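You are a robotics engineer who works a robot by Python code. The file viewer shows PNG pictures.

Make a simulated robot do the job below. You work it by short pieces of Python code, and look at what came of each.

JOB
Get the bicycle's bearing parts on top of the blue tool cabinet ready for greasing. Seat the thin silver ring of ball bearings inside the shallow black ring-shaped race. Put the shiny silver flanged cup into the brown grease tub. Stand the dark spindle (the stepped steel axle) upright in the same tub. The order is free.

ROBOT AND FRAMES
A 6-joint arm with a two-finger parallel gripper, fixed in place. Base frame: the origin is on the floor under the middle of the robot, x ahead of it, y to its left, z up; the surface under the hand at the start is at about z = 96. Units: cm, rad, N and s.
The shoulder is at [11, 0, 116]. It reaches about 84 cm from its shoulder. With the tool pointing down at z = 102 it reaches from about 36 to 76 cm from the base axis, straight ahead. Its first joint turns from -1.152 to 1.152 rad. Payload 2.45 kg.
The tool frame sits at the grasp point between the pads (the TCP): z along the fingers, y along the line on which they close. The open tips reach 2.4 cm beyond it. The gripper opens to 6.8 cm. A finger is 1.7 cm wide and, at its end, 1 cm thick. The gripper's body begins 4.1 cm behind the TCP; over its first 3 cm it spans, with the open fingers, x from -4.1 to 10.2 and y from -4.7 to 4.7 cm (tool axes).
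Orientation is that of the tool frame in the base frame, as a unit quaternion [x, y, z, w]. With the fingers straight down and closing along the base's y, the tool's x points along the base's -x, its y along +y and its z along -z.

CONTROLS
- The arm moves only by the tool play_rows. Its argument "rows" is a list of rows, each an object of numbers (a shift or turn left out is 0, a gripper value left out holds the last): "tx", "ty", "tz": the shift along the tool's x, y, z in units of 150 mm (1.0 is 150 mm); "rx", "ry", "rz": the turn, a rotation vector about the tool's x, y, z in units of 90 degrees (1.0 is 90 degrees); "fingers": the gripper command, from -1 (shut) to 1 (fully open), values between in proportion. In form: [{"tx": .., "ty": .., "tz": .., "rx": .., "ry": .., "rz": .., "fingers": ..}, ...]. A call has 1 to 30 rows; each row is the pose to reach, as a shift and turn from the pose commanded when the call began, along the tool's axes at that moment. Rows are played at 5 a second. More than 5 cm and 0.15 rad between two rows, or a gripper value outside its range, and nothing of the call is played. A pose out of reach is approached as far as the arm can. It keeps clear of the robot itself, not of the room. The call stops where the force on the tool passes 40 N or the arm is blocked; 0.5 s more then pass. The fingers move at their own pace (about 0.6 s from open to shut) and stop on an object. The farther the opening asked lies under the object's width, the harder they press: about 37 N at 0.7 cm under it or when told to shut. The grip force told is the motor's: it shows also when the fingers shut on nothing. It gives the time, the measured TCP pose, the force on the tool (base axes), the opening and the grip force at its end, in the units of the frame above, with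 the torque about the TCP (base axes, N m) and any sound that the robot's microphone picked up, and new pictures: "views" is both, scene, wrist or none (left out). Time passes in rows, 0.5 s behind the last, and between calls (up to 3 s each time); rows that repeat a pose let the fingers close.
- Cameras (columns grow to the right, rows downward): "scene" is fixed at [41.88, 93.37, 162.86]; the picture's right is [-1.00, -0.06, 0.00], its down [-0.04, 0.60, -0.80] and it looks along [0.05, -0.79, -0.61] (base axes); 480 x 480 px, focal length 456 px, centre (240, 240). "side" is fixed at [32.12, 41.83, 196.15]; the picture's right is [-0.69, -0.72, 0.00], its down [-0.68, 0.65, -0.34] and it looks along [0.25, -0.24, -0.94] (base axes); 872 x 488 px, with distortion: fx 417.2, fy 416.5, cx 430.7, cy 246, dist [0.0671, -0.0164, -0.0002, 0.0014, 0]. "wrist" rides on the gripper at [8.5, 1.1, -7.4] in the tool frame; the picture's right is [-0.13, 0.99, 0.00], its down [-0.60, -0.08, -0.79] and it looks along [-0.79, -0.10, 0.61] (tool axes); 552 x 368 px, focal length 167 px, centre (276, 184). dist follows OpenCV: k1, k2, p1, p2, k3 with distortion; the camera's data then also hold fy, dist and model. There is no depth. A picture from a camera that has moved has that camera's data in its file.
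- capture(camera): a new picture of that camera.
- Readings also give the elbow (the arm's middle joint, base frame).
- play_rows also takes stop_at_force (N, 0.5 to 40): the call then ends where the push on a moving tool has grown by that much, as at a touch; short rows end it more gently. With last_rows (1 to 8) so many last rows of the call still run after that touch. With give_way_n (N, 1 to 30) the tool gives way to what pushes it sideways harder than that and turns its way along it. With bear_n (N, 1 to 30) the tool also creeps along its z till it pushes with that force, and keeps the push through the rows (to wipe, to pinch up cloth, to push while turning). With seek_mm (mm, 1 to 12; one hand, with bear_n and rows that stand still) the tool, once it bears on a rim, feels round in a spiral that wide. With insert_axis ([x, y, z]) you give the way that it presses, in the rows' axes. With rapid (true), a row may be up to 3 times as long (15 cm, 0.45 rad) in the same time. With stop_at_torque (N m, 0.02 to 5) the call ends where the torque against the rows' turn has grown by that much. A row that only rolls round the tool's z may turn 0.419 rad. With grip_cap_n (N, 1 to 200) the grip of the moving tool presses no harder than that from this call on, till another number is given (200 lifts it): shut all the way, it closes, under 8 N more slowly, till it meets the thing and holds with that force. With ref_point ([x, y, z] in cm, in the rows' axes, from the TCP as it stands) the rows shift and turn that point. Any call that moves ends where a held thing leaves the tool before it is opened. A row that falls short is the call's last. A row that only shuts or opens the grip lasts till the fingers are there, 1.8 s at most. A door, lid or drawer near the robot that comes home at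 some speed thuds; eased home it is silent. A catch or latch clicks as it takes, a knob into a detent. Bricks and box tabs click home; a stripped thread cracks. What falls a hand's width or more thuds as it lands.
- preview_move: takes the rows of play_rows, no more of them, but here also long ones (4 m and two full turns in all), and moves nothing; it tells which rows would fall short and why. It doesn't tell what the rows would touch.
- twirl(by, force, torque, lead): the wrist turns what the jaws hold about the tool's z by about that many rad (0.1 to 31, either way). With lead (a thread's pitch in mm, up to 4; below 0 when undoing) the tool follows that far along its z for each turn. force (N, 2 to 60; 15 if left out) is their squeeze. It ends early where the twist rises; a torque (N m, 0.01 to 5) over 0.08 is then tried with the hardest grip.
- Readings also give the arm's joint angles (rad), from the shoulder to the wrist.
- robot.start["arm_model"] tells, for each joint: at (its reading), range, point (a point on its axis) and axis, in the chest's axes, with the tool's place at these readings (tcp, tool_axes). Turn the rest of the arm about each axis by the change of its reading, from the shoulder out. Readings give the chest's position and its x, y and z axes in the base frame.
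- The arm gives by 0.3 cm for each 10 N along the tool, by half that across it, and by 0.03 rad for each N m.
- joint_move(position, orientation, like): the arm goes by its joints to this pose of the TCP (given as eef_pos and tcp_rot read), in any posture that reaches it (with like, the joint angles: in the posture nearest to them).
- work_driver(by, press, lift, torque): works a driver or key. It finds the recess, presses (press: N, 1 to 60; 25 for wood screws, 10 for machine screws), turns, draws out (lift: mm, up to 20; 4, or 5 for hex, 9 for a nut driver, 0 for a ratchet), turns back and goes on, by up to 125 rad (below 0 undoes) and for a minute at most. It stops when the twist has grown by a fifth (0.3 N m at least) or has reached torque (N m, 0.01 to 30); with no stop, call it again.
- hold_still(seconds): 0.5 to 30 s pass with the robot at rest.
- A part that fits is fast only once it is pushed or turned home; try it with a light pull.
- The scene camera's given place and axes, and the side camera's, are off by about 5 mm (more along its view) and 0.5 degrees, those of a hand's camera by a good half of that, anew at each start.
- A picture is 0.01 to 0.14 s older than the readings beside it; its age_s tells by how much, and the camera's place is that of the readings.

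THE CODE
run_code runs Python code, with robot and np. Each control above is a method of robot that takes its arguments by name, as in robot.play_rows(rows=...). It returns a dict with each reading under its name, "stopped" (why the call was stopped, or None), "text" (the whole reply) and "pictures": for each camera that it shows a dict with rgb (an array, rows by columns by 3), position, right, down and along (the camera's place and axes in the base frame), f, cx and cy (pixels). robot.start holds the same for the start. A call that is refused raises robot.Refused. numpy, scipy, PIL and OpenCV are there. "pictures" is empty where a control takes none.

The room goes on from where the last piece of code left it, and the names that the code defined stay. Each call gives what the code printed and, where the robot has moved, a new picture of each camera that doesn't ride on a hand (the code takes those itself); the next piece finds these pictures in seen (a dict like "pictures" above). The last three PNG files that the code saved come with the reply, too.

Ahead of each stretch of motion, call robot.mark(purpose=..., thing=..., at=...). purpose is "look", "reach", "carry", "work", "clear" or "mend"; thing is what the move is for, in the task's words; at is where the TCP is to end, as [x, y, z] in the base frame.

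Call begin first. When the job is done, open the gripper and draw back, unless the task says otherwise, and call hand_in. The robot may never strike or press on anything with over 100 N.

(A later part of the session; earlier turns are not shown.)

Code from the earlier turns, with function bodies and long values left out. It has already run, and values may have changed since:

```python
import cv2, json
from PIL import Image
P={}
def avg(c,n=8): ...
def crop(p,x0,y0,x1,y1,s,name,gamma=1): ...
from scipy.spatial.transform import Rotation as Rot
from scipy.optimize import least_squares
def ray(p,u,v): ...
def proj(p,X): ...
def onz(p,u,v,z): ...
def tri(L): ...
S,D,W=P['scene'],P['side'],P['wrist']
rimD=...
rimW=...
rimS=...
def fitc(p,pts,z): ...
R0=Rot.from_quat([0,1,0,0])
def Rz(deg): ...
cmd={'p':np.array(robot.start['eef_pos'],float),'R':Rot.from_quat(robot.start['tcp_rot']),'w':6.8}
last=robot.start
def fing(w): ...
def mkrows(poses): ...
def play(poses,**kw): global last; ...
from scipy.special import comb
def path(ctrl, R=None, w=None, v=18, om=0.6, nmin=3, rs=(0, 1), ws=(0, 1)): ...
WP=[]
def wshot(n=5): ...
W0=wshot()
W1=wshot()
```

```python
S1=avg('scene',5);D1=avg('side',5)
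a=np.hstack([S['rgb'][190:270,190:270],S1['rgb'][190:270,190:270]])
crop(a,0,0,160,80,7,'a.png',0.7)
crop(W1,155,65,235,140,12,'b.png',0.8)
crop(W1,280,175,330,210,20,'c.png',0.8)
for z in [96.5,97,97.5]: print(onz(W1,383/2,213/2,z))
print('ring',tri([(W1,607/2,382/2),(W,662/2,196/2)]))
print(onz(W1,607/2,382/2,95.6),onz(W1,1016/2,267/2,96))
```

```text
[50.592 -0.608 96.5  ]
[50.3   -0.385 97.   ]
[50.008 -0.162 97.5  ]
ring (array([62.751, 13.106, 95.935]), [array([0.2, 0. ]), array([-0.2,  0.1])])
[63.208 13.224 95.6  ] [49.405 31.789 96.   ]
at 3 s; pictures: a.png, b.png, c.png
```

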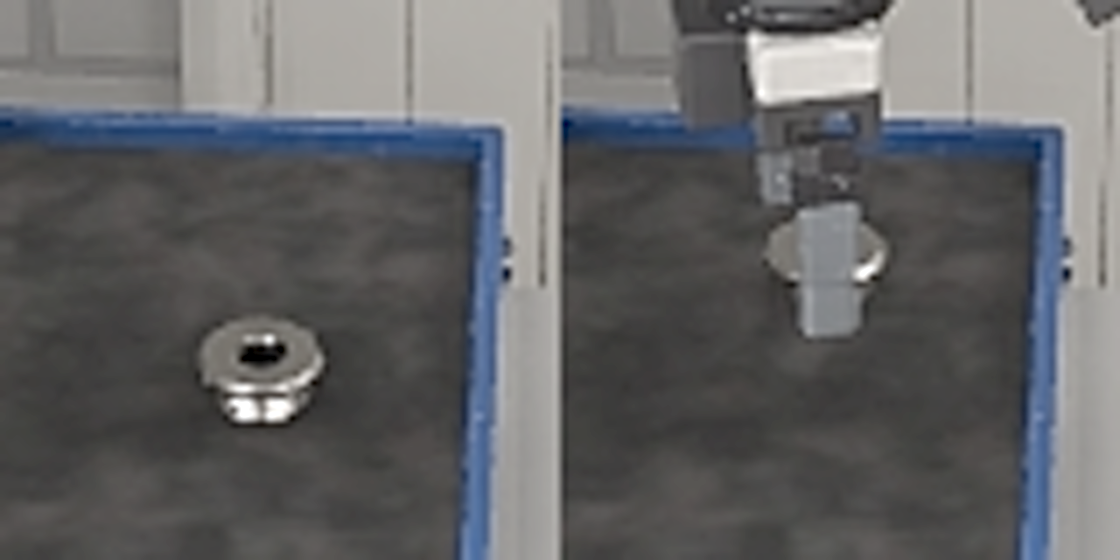

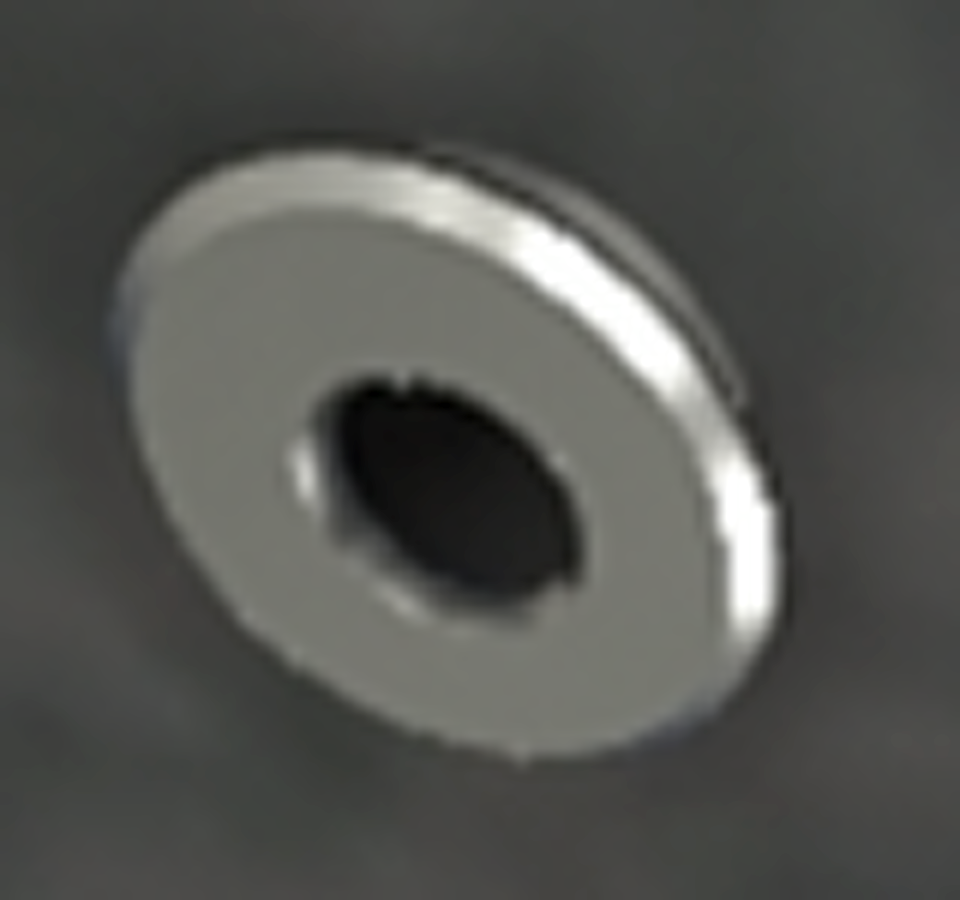

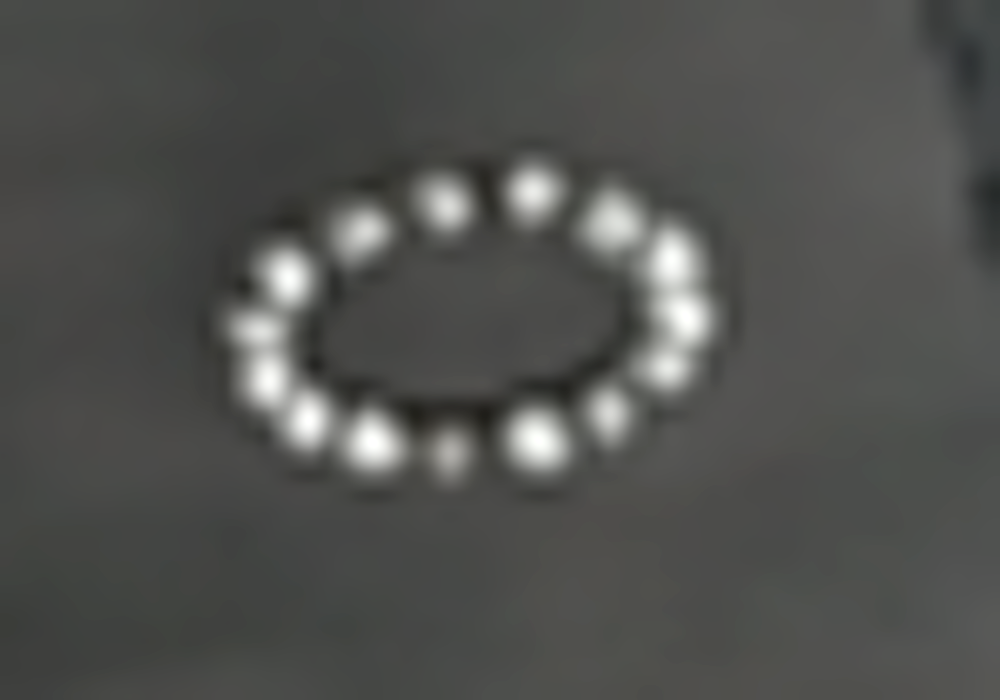

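```python
W1b=wshot()
print(np.abs(W1b['rgb'].astype(float)-W1['rgb'])[65:140,155:235].mean())
top=[(155+x/12,65+y/12) for x,y in [(135,380),(160,280),(240,220),(340,205),(450,235),(560,300),(660,400),(720,520),(730,640),(670,730),(520,758),(380,715),(250,630),(170,500)]]
hole=[(155+x/12,65+y/12) for x,y in [(288,460),(320,400),(390,372),(490,400),(570,480),(585,560),(530,628),(430,630),(330,550)]]
for z in [96.8,97.2,97.6]: print(z,fitc(W1,top,z),fitc(W1,hole,z), onz(S1,190+(826-560)/7,190+250/7,z))
def totool(p):
    R=Rot.from_quat(p['rot']).inv()
    q=dict(p); q['position']=R.apply(p['position']-p['eef'])
    for k in ['right','down','along']: q[k]=R.apply(p[k])
    return q
T=totool(W1); print({k:T[k] for k in ['position','right','down','along']})
T0=totool(W0); print({k:T0[k] for k in ['position','right','down','along']})
print(proj(T,[[.85,-3.4,2.4],[-.85,-3.4,2.4],[.85,3.4,2.4],[-.85,3.4,2.4],[.85,-4.4,2.4],[.85,4.4,2.4]]))
crop(W1,190,130,250,200,14,'a.png',0.7)
crop(W1,305,120,365,190,14,'b.png',0.7)
crop(W1,465,105,552,165,12,'c.png',0.6)
```

```text
1.0935
96.8 (array([50.544, -0.45 ,  2.059]), np.float64(0.032924116980541825)) (array([50.519, -0.466,  1.017]), np.float64(0.029769273618173966)) [50.879  1.093 96.8  ]
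97.2 (array([50.307, -0.273,  2.002]), np.float64(0.0320101928450653)) (array([50.283, -0.287,  0.989]), np.float64(0.028942923205455877)) [50.824  1.651 97.2  ]
97.6 (array([50.07 , -0.095,  1.945]), np.float64(0.031096268709587926)) (array([50.046, -0.109,  0.961]), np.float64(0.028116572792736525)) [50.77  2.21 97.6 ]
{'position': array([ 8.406,  1.304, -7.373]), 'right': array([-0.131,  0.991,  0.003]), 'down': array([-0.606, -0.077, -0.792]), 'along': array([-0.785, -0.105,  0.611])}
{'position': array([ 8.316,  1.1  , -7.37 ]), 'right': array([-0.129,  0.992, -0.   ]), 'down': array([-0.606, -0.079, -0.791]), 'along': array([-0.785, -0.102,  0.611])}
[[226.725 146.175]
 [234.224 162.406]
 [320.355 136.309]
 [318.664 154.445]
 [213.861 147.531]
 [335.101 134.756]]
at 3 s; pictures: a.png, b.png, c.png
```

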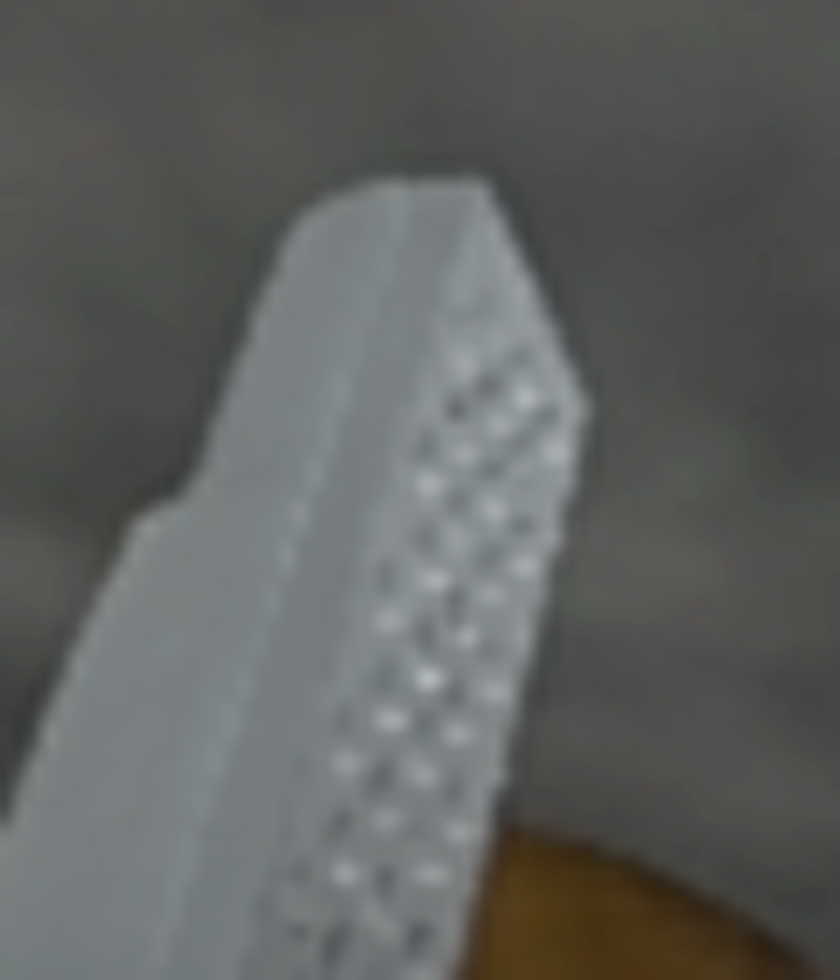

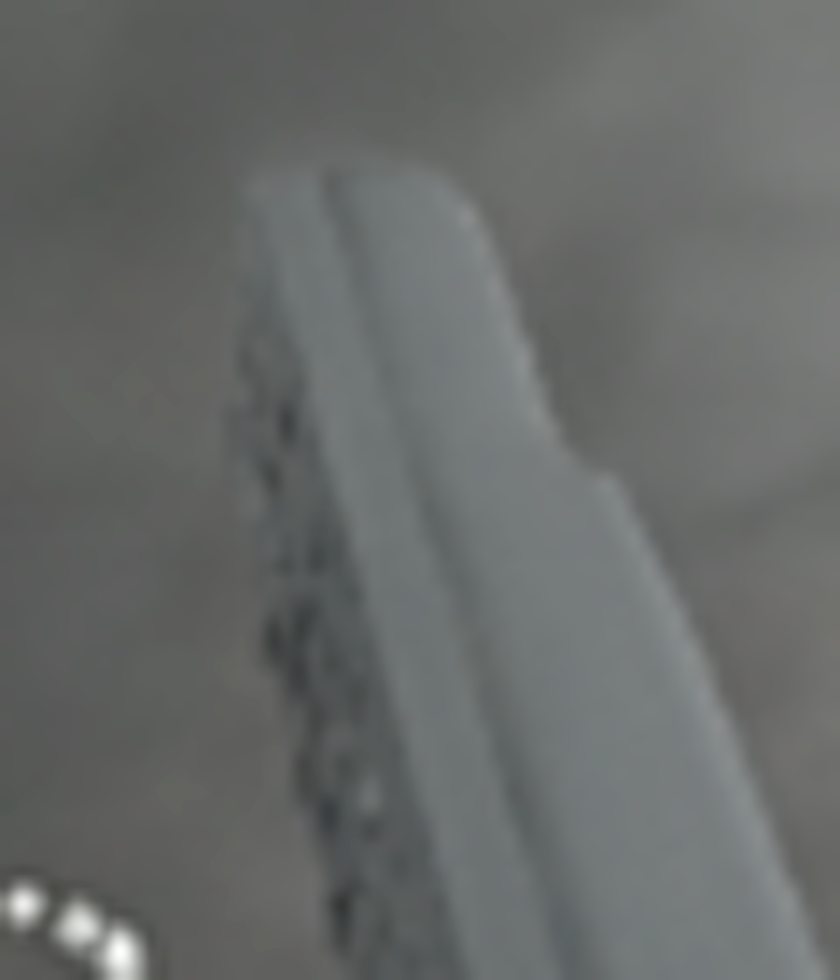

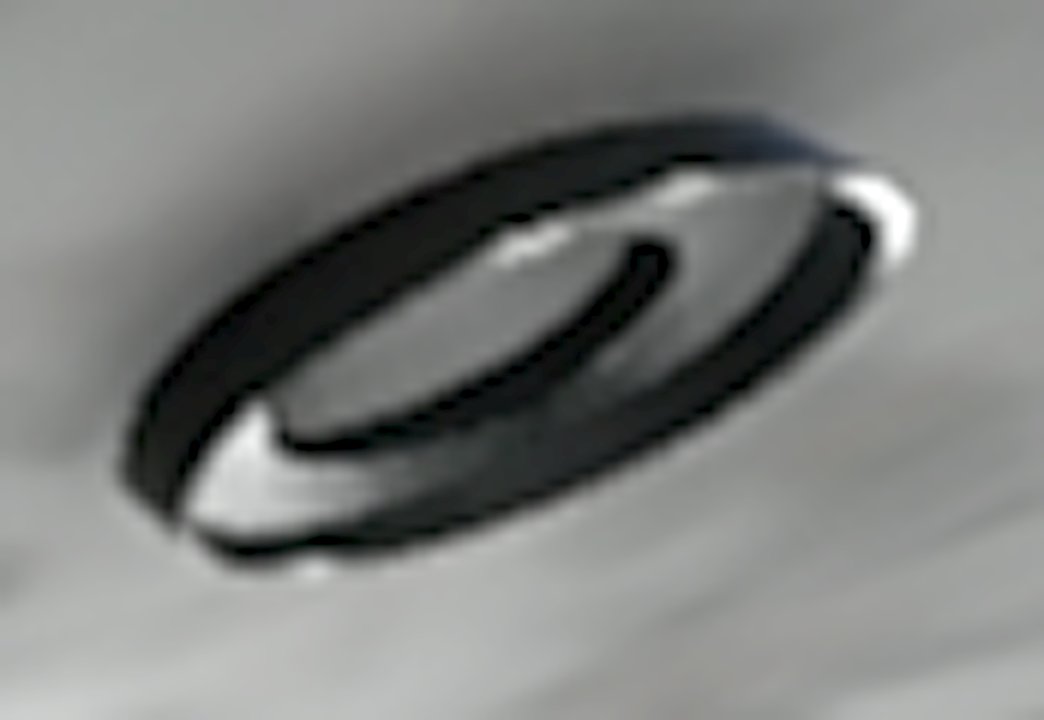

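```python
print(robot.capture(camera='wrist').keys())
Mc=np.array([T0['right'],T0['down'],T0['along']]).T
def tcp_from(p):
    M=np.array([p['right'],p['down'],p['along']]).T
    R=Rot.from_matrix(M@Mc.T)
    return p['position']-R.apply(T0['position']),R
print(tcp_from(W1)[0])
robot.mark(purpose='reach',thing='shiny silver flanged cup',at=[50.3,-0.2,98.9])
r=play(path([[50.3,-0.2,104],[50.3,-0.2,104],[50.3,-0.2,102],[50.3,-0.2,98.9]],Rz(25),v=9))
W2=wshot(); print(tcp_from(W2)[0])
crop(W2,0,0,552,368,2,'a.png',0.8)
crop(W2,205,90,345,200,8,'b.png',0.8)
```

```text
dict_keys(['stopped', 'text', 'taken', 'pictures'])
[ 50.312   7.032 103.833]
time_s: 4.9
eef_pos: [50.27, -0.25, 98.84]
tcp_rot: [-0.214, 0.977, -0.001, -0.001]
force: [-0.1, 0.1, -0.2]
torque: [0.0, -0.04, -0.02]
gripper_width: 6.8
grip_force: 0.0
joint angles: [0.003, 0.476, 0.0, 2.047, -0.002, 0.62, -0.435]
elbow: [27.96, -0.17, 142.7]
joints allow a turn about the tool's z of: [3.316, -2.443]
chest position: [10.96, 0.02, 116.06]
chest axes: [[1.0, 0.0, 0.0], [0.0, 1.0, 0.0], [0.0, 0.0, 1.0]]
[50.359 -0.257 98.77 ]
at 5 s; pictures: scene, side, a.png, b.png
```

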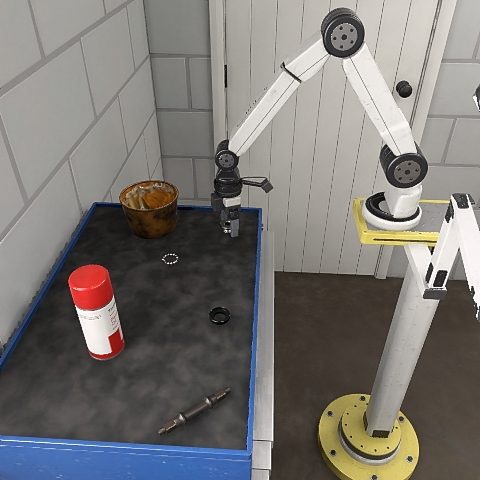

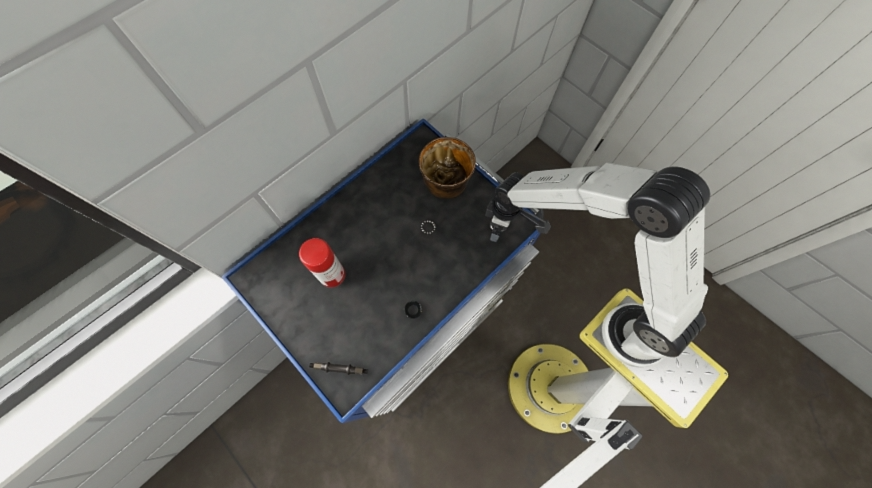

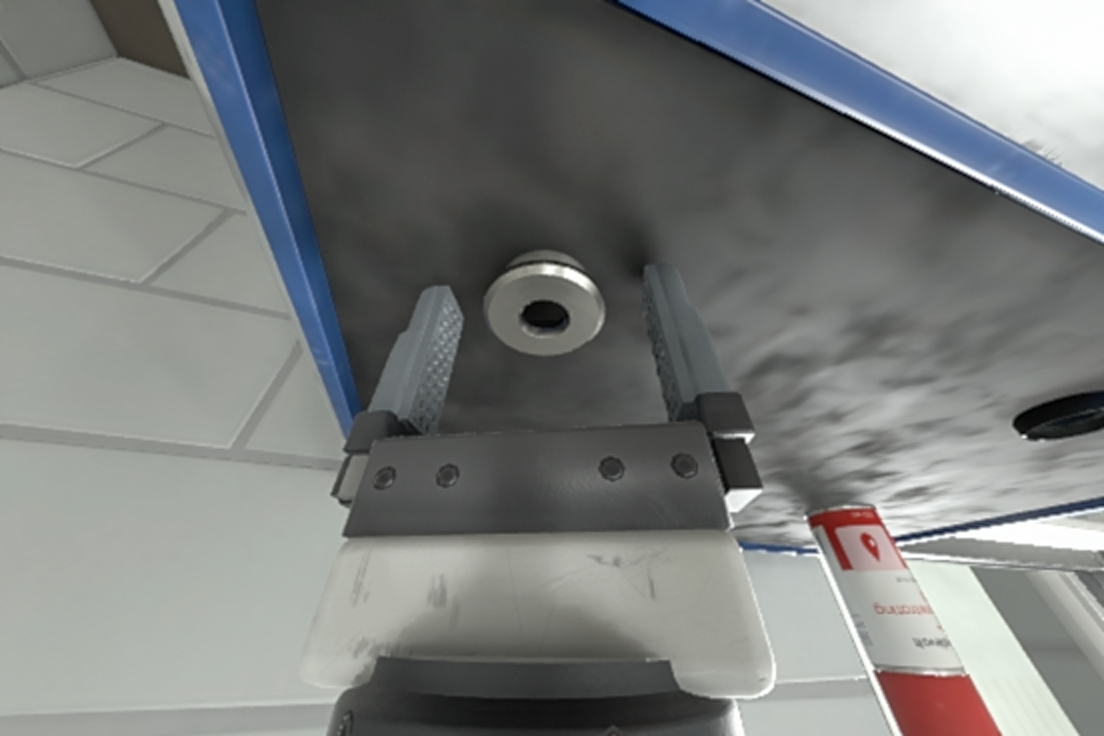

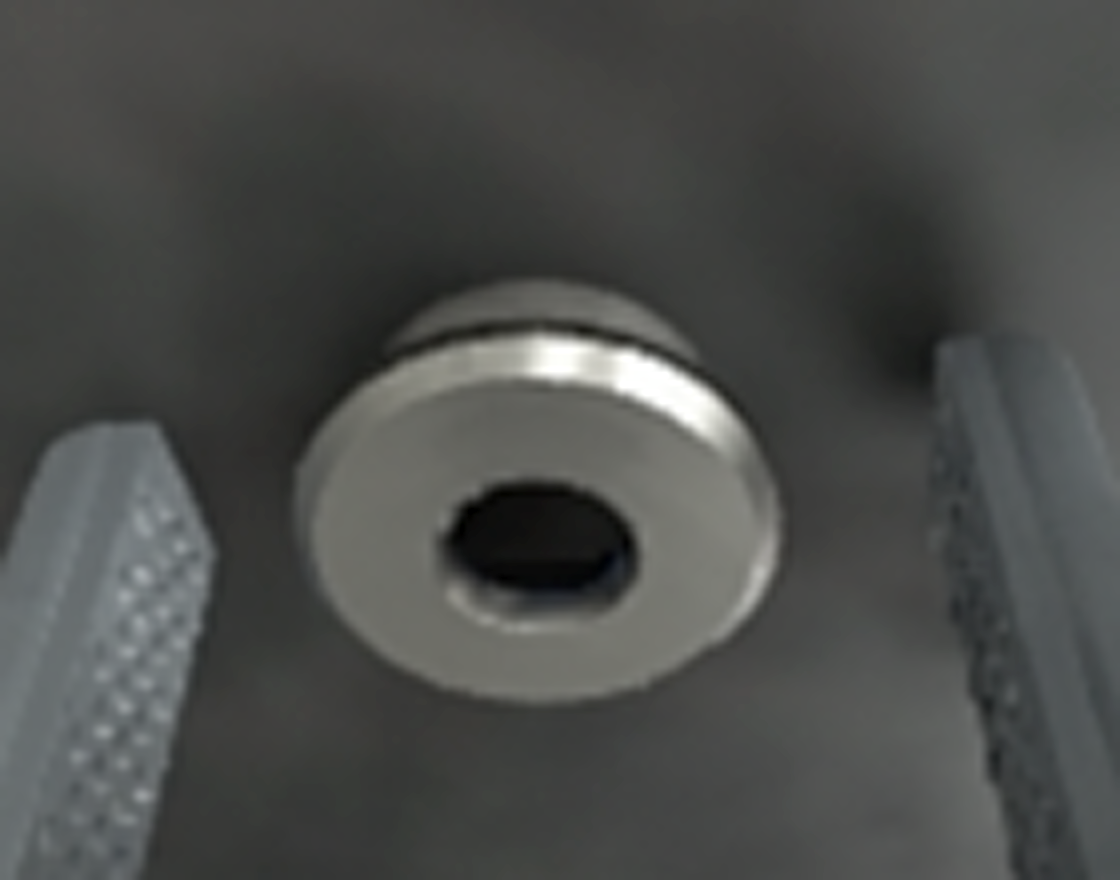

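```python
top2=[(205+x/8,90+y/8) for x,y in [(312,540),(340,460),(420,402),(530,380),(640,400),(725,460),(760,545),(725,630),(640,685),(530,702),(420,678),(340,615)]]
for z in [96.8,97.2,97.6,98]: print(z,fitc(W1,top,z),fitc(W2,top2,z))
FP=np.array([[.85,-3.4,2.4],[-.85,-3.4,2.4],[.85,3.4,2.4],[-.85,3.4,2.4]])
FO=np.array([(224.7,142.7),(232.1,159.2),(322.4,132.2),(321.2,150.5)])
print(proj(T0,FP)-FO)
for z in [2.0,2.2,2.4]: print(z,np.array([onz(T0,u,v,z) for u,v in FO]))
```

```text
96.8 (array([50.544, -0.45 ,  2.059]), np.float64(0.032924116980541825)) (array([51.125, -0.323,  2.124]), np.float64(0.010185720445700522))
97.2 (array([50.307, -0.273,  2.002]), np.float64(0.0320101928450653)) (array([50.748, -0.427,  2.033]), np.float64(0.00974903360987098))
97.6 (array([50.07 , -0.095,  1.945]), np.float64(0.031096268709587926)) (array([50.372, -0.531,  1.942]), np.float64(0.009312346774042397))
98 (array([49.832,  0.083,  1.888]), np.float64(0.030182344574111706)) (array([49.995, -0.635,  1.851]), np.float64(0.00887565993821448))
[[ 3.687  2.508]
 [ 3.65   2.467]
 [ 0.467  2.914]
 [-0.32   3.   ]]
2.0 [[ 1.4   -3.393  2.   ]
 [-0.183 -3.41   2.   ]
 [ 1.39   3.255  2.   ]
 [-0.184  3.305  2.   ]]
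2.2 [[ 1.252 -3.489  2.2  ]
 [-0.364 -3.506  2.2  ]
 [ 1.242  3.301  2.2  ]
 [-0.365  3.352  2.2  ]]
2.4 [[ 1.104 -3.584  2.4  ]
 [-0.546 -3.603  2.4  ]
 [ 1.094  3.347  2.4  ]
 [-0.547  3.399  2.4  ]]
at 5 s; pictures: none, as the robot has not moved
```

```python
robot.mark(purpose='reach',thing='shiny silver flanged cup',at=[50.3,-0.35,98.9])
r=play([(np.array([50.3,-0.35,98.9]),cmd['R'],3.0)]*3,grip_cap_n=30)
W3=wshot(3)
crop(W3,205,90,345,200,6,'a.png',0.8)
if 3.5<r['gripper_width']<4.5 and r['grip_force']>10:
    robot.mark(purpose='carry',thing='shiny silver flanged cup',at=[68.3,-2.6,100])
    r=play(path([[50.3,-0.35,108],[57,-1.2,116],[68.3,-2.6,114]],Rz(50),v=16))
    W4=wshot()
    crop(W4,0,0,552,368,2,'b.png',0.8)
    crop(W4,190,30,350,170,7,'c.png',0.7)
```

```text
time_s: 6.0
eef_pos: [50.28, -0.32, 98.96]
tcp_rot: [-0.214, 0.977, -0.001, -0.001]
force: [-1.0, -0.7, 3.0]
mean force: [-0.3, -0.01, 0.59]
torque: [0.03, -0.05, -0.05]
gripper_width: 3.9
grip_force: 27.5
joint angles: [0.007, 0.475, 0.0, 2.047, -0.002, 0.623, -0.436]
elbow: [28.26, 0.01, 142.87]
joints allow a turn about the tool's z of: [3.316, -2.443]
chest position: [10.95, 0.02, 116.06]
chest axes: [[1.0, 0.0, 0.0001], [0.0, 1.0, 0.0], [-0.0001, 0.0, 1.0]]
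time_s: 8.9
eef_pos: [68.33, -2.52, 113.71]
tcp_rot: [-0.42, 0.908, 0.001, -0.002]
force: [-0.4, -0.3, -0.3]
torque: [-0.02, -0.04, 0.0]
gripper_width: 3.89
grip_force: 26.9
joint angles: [0.042, 0.744, 0.0, 1.08, -0.002, 1.321, -0.911]
elbow: [34.44, -1.02, 137.4]
joints allow a turn about the tool's z of: [3.84, -2.094]
chest position: [10.96, 0.02, 116.06]
chest axes: [[1.0, 0.0, 0.0], [0.0, 1.0, 0.0], [0.0, 0.0, 1.0]]
at 9 s; pictures: scene, side, a.png, b.png, c.png
```

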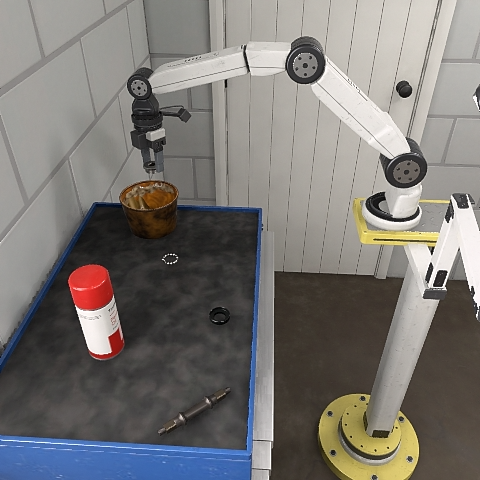

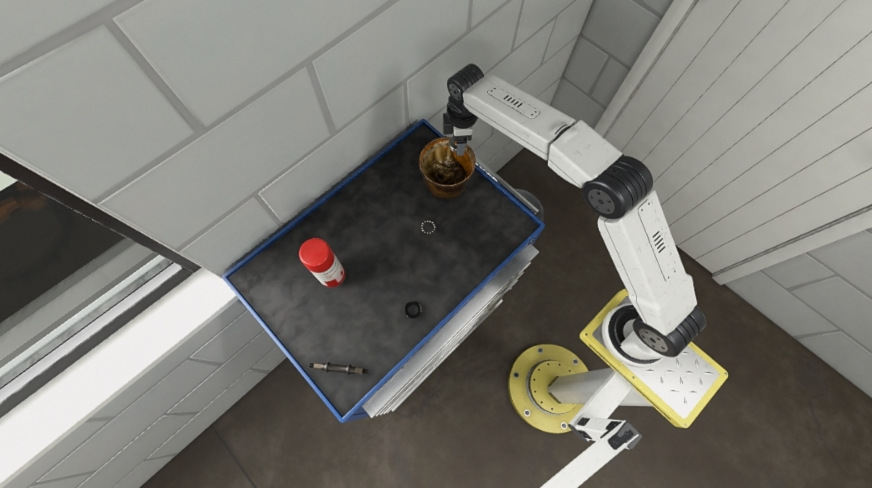

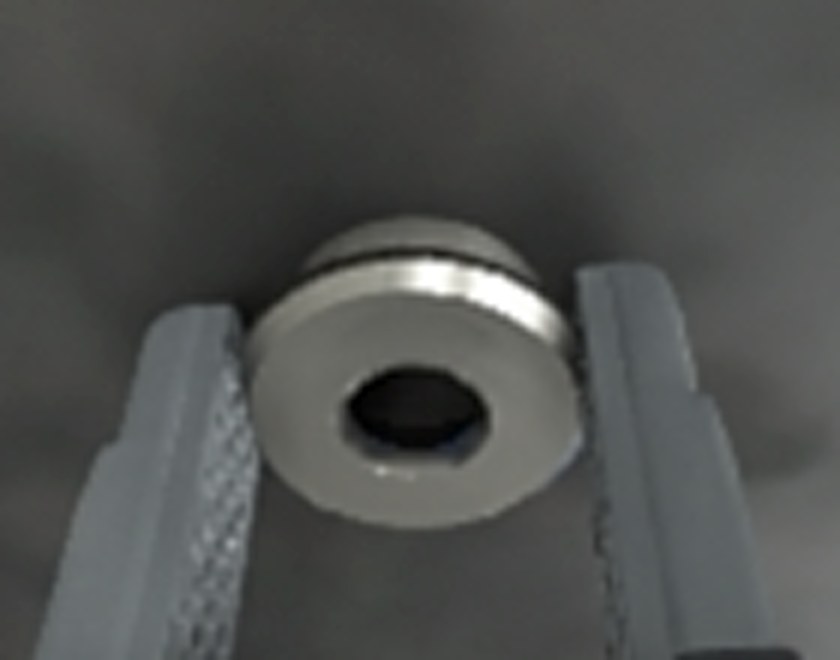

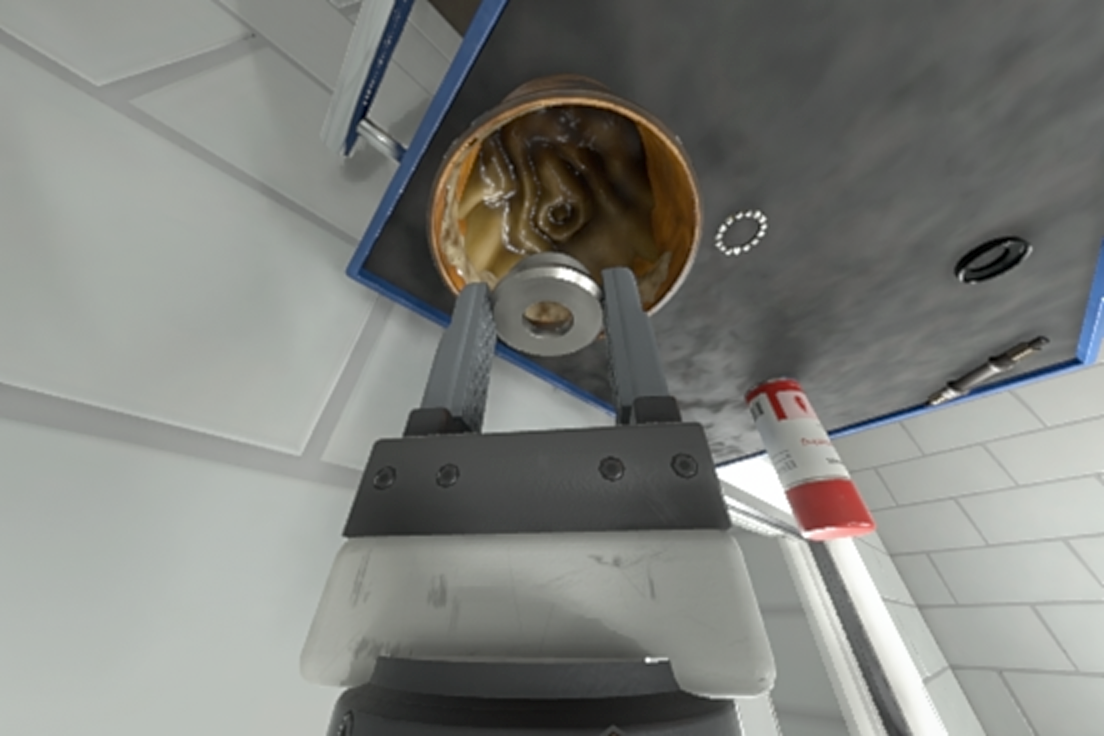

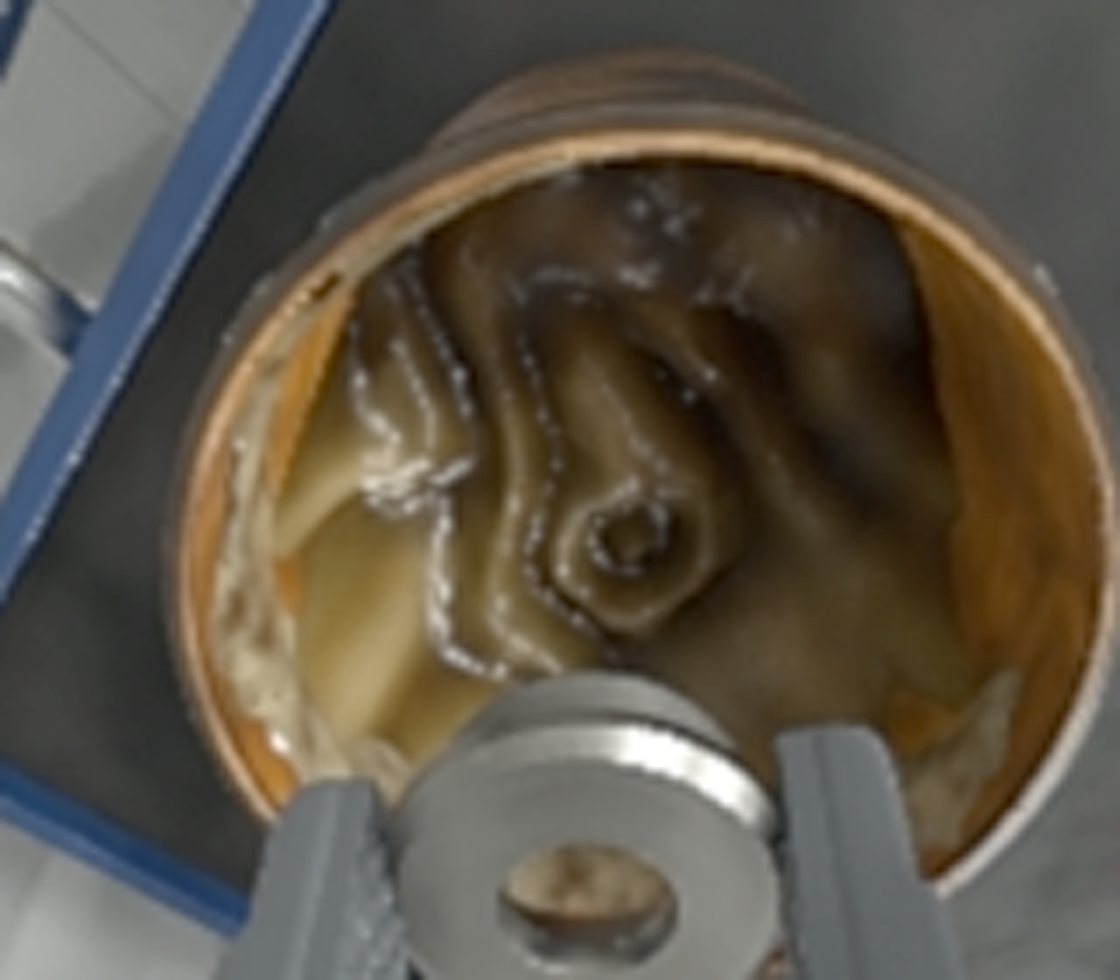

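```python
c4=lambda x,y:(190+x/7,30+y/7)
rim4=[c4(*a) for a in [(185,560),(205,440),(280,320),(400,215),(540,155),(680,138),(820,165),(950,240),(1050,350),(1105,480),(1105,620),(1060,750),(980,850),(255,795),(205,690)]]
for z in [104,104.3,104.6]: print(z,fitc(W4,rim4,z),fitc(W,rimW,z)[0])
print('crater rim',tri([(W4,*c4(635,550)),(W,240+525/12,100+440/12),(D,410+365/12,130+535/12)]))
print('crater in',tri([(W4,*c4(628,540)),(W,240+522/12,100+430/12),(D,410+352/12,130+548/12)]))
print('ring',tri([(W1,280+467/20,175+322/20),(W,662/2,196/2),(W4,741/2,232.5/2)]))
def ortho(p,c,z,half,s,gamma=0.7,grid=1):
    n=int(2*half*s); g=(np.arange(n)+.5)/s-half
    X=np.stack(np.broadcast_arrays(c[0]+g[None,:],c[1]-g[:,None],np.array(z,float)),-1).reshape(-1,3)
    uv=(proj(p,X)-0.5).reshape(n,n,2).astype(np.float32)
    im=cv2.remap(p['rgb'],uv[...,0],uv[...,1],cv2.INTER_CUBIC)
    im=(255*(im/255.)**gamma).astype(np.uint8)
    if grid:
        for x in np.arange(np.ceil(c[0]-half),c[0]+half,grid):
            for y in np.arange(np.ceil(c[1]-half),c[1]+half,grid):
                cv2.circle(im,(int((x-c[0]+half)*s),int((c[1]+half-y)*s)),2 if (x%5==0 and y%5==0) else 1,(0,255,255) if (x%5==0 and y%5==0) else (0,160,0),-1)
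    return im
def save(im,n): Image.fromarray(im).save(n)
save(np.hstack([ortho(p,(70,0),97.5,8,35) for p in (W4,D,W)]),'a.png')
save(ortho(W4,(70,0),96.5,8,60,0.55),'b.png')
for a in [(905,240),(930,350),(950,480),(350,300)]:
    print([onz(W4,*c4(*a),z)[:2].round(2) for z in (96.3,97,98)],[np.linalg.norm(onz(W4,*c4(*a),z)[:2]-[70.2,-.2]).round(2) for z in (96.3,97,98)])
print([np.linalg.norm(onz(W4,*c4(*a),95.8)[:2]-[70.2,-.2]) for a in [(450,125),(540,65),(660,48),(770,80)]])
```

```text
104 (array([70.142,  0.26 ,  7.457]), np.float64(0.033444264485887346)) [70.518 -0.226  7.144]
104.3 (array([70.003,  0.114,  7.328]), np.float64(0.03286464118457305)) [70.254 -0.2    7.078]
104.6 (array([69.863, -0.032,  7.199]), np.float64(0.03228501788325852)) [69.99  -0.175  7.013]
crater rim (array([71.095,  0.959, 97.565]), [array([-0.9,  1.4]), array([-0. , -0.1]), array([0.5, 0.5])])
crater in (array([71.384,  0.98 , 96.731]), [array([-1.2,  1.4]), array([ 0.3, -0.3]), array([0.7, 0.3])])
ring (array([62.572, 13.034, 96.148]), [array([0.4, 0.3]), array([-0.2, -0.2]), array([-0.3,  0. ])])
[array([63.84,  1.  ]), array([63.79,  0.74]), array([63.72,  0.38])] [np.float64(6.48), np.float64(6.48), np.float64(6.51)]
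[array([64.59,  2.85]), array([64.52,  2.54]), array([64.43,  2.1 ])] [np.float64(6.38), np.float64(6.3), np.float64(6.22)]
[array([65.77,  5.24]), array([65.67,  4.86]), array([65.52,  4.33])] [np.float64(7.02), np.float64(6.8), np.float64(6.51)]
[array([71.43, -5.9 ]), array([71.17, -5.97]), array([70.79, -6.06])] [np.float64(5.83), np.float64(5.85), np.float64(5.89)]
[np.float64(6.185201772535066), np.float64(6.384337755781065), np.float64(6.488972408451766), np.float64(6.549811359458053)]
at 9 s; pictures: a.png, b.png
```

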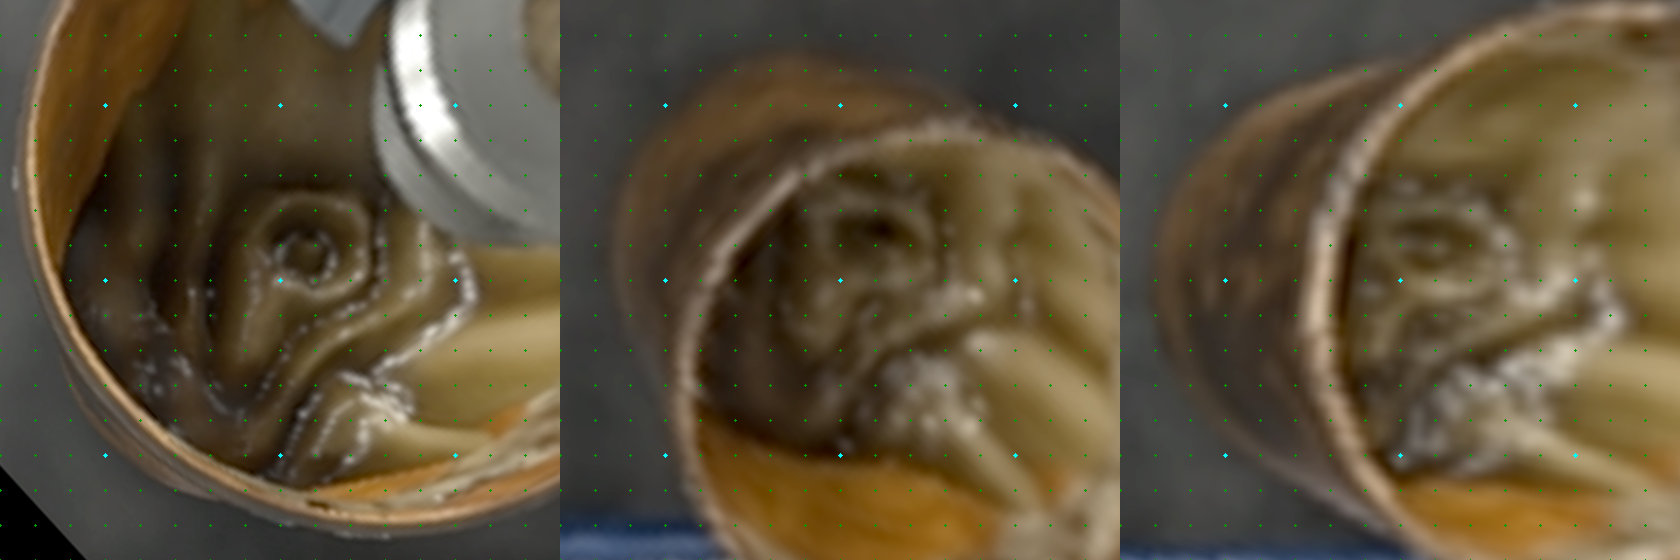

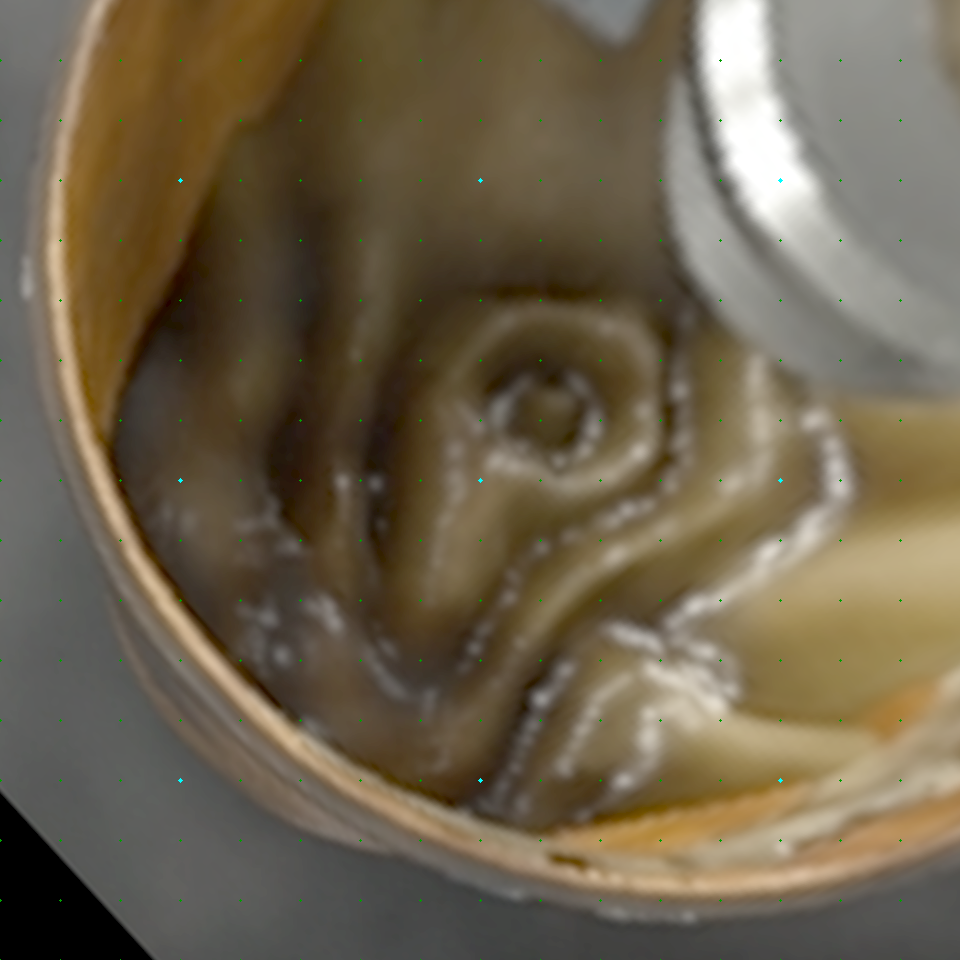

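```python
robot.mark(purpose='carry',thing='shiny silver flanged cup',at=[68.1,-2.4,100])
r=play(path([[68.1,-2.4,102.8]],v=12))
W5=wshot(3)
r=play([(np.array([68.1,-2.4,z]),cmd['R'],None) for z in np.arange(102.45,98.9,-0.35)],stop_at_force=2.5)
W6=wshot()
crop(W5,150,50,400,240,4,'a.png',0.7)
crop(W6,150,50,400,240,4,'b.png',0.7)
```

```text
time_s: 10.7
eef_pos: [68.26, -2.51, 102.78]
tcp_rot: [-0.42, 0.908, 0.0, -0.002]
force: [0.3, -0.3, -0.7]
torque: [0.03, 0.01, -0.01]
gripper_width: 3.89
grip_force: 27.4
joint angles: [0.042, 0.86, 0.0, 1.216, -0.002, 1.07, -0.911]
elbow: [36.7, -1.17, 134.74]
joints allow a turn about the tool's z of: [3.84, -2.094]
chest position: [10.96, 0.02, 116.06]
chest axes: [[1.0, 0.0, 0.0], [0.0, 1.0, 0.0], [0.0, 0.0, 1.0]]
time_s: 12.9
eef_pos: [68.2, -2.47, 100.51]
tcp_rot: [-0.42, 0.908, 0.0, -0.001]
force: [-0.3, -0.3, -0.7]
torque: [-0.01, -0.02, 0.02]
gripper_width: 3.89
grip_force: 27.6
joint angles: [0.04, 0.892, 0.0, 1.225, -0.002, 1.026, -0.909]
elbow: [37.27, -0.98, 133.86]
joints allow a turn about the tool's z of: [3.84, -2.094]
chest position: [10.96, 0.02, 116.06]
chest axes: [[1.0, 0.0, 0.0], [0.0, 1.0, 0.0], [0.0, 0.0, 1.0]]
stopped in row 8: the force on the tool changed by as much as was asked; the commanded pose now lies on the row's line, as far along as the tool got
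at 13 s; pictures: scene, side, a.png, b.png
```

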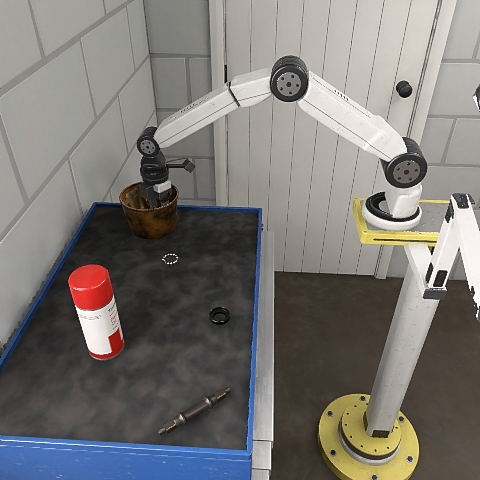

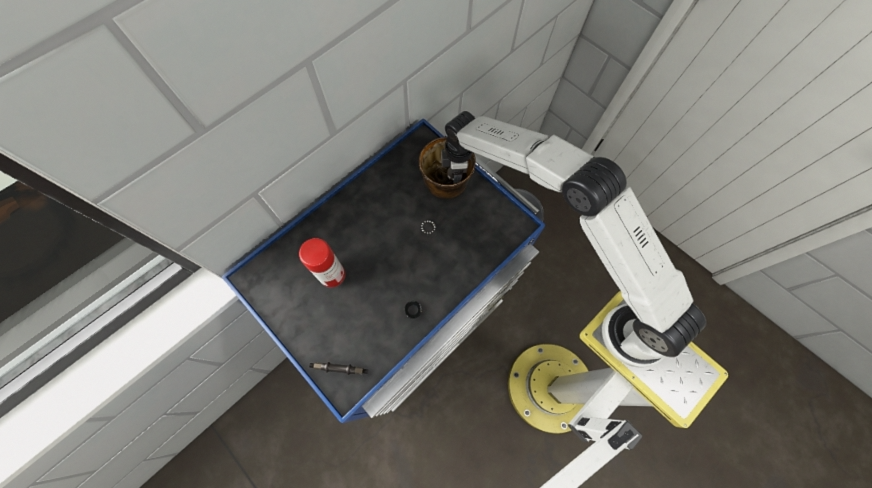

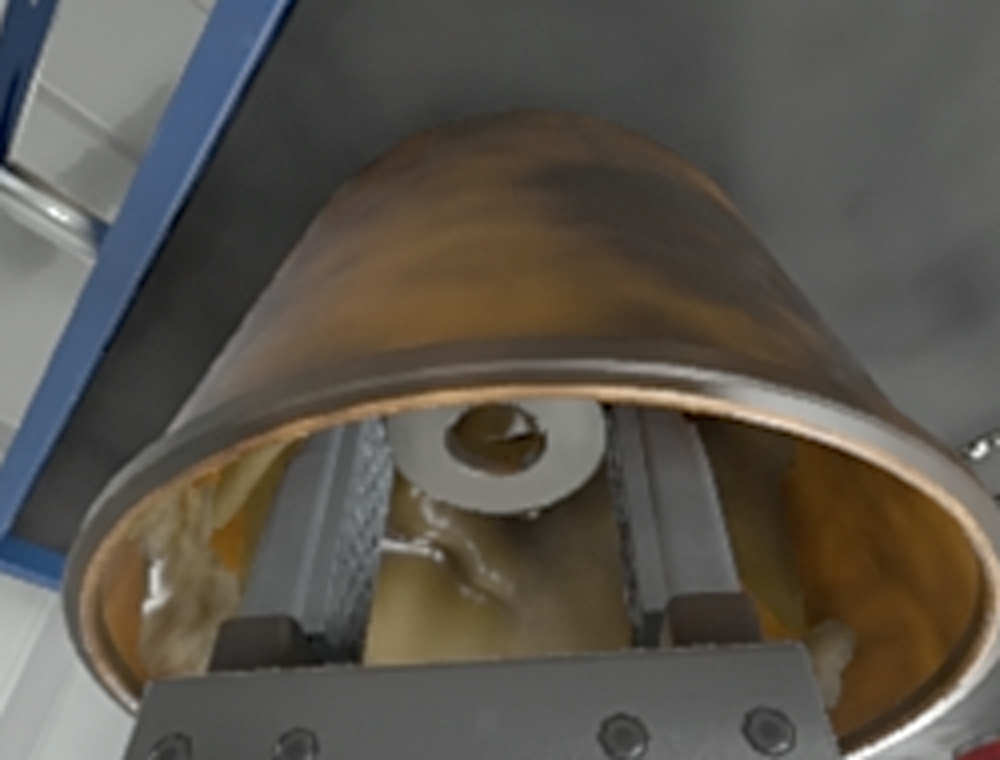

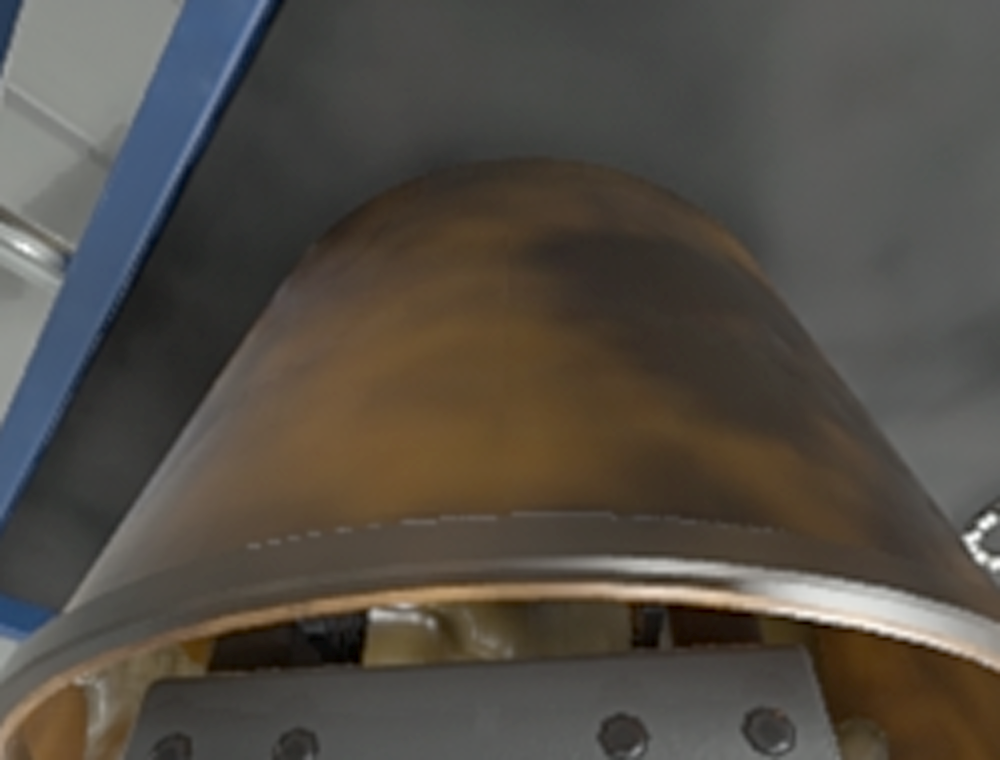

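```python
cmd['p']=np.array([68.1,-2.4,100.5]); cmd['R']=Rz(50)
def play(poses,**kw):
    global last
    r=robot.play_rows(rows=mkrows(poses),**kw); last=r
    if r['stopped']:
        e=np.array(r['eef_pos'],float); pts=[cmd['p']]+[np.array(p[0],float) for p in poses]; Rs=[cmd['R']]+[p[1] for p in poses]
        best=(1e9,)
        for i in range(len(poses)):
            d=pts[i+1]-pts[i]; t=np.clip((e-pts[i])@d/max(d@d,1e-9),0,1); q=pts[i]+t*d
            if np.linalg.norm(q-e)<best[0]: best=(np.linalg.norm(q-e),q,Rs[i]*Rot.from_rotvec(t*(Rs[i].inv()*Rs[i+1]).as_rotvec()))
        cmd['p'],cmd['R']=best[1],best[2]
    else:
        cmd['p']=np.array(poses[-1][0],float); cmd['R']=poses[-1][1]
    ws=[w for _,_,w in poses if w is not None]
    if ws: cmd['w']=ws[-1]
    print('\n'.join(l for l in r['text'].split('\n') if not l.startswith(('chest','elbow'))),'\ncmd',cmd['p']); return r
robot.mark(purpose='clear',thing='shiny silver flanged cup',at=[68.1,-2.4,108])
r=play([(cmd['p'],cmd['R'],4.9)]*2)
if r['gripper_width']>4.4:
    robot.mark(purpose='reach',thing='thin silver ring of ball bearings',at=[62.6,13.0,98.3])
    ps=path([[68.1,-2.4,108],[68.1,-2.4,112],[68.1,-2.4,113],[62.6,13,114],[62.6,13,110],[62.6,13.0,101.5]],Rz(40),v=14,rs=(0.3,1))
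    print(np.array([p[0] for p in ps]).round(1))
    r=play(ps)
    W7=wshot()
    D2=avg('side',4)
    crop(W7,0,0,552,368,2,'a.png',0.8)
    crop(W7,215,80,335,180,9,'b.png',0.7)
    crop(D2,400,120,500,215,9,'c.png',0.7)
```

```text
time_s: 13.5
eef_pos: [68.08, -2.38, 100.61]
tcp_rot: [-0.42, 0.908, 0.0, -0.001]
force: [0.4, -0.8, -0.4]
mean force: [-0.06, -0.22, -0.17]
torque: [0.02, -0.02, -0.03]
gripper_width: 4.89
grip_force: 0.1
joint angles: [0.04, 0.89, 0.0, 1.23, -0.002, 1.025, -0.909]
joints allow a turn about the tool's z of: [3.84, -2.094] 
cmd [ 68.1  -2.4 100.5]
[[ 68.1  -2.4 100.8]
 [ 68.1  -2.4 101.8]
 [ 68.1  -2.4 103.5]
 [ 68.1  -2.3 105.9]
 [ 67.9  -1.9 108.5]
 [ 67.4  -0.4 110.7]
 [ 66.6   1.9 111.7]
 [ 65.7   4.4 112. ]
 [ 64.8   6.9 111.7]
 [ 63.9   9.3 110.8]
 [ 63.2  11.3 109.2]
 [ 62.8  12.5 106.8]
 [ 62.6  12.9 104.5]
 [ 62.6  13.  102.8]
 [ 62.6  13.  101.8]
 [ 62.6  13.  101.5]]
time_s: 16.9
eef_pos: [62.49, 13.03, 101.5]
tcp_rot: [-0.344, 0.939, 0.0, -0.003]
force: [-0.5, 1.0, 0.1]
torque: [-0.01, 0.01, -0.04]
gripper_width: 4.89
grip_force: 0.1
joint angles: [-0.25, 0.754, 0.0, 1.447, -0.002, 0.946, -0.452]
joints allow a turn about the tool's z of: [3.316, -2.443] 
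cmd [ 62.6  13.  101.5]
at 17 s; pictures: scene, side, a.png, b.png, c.png
```

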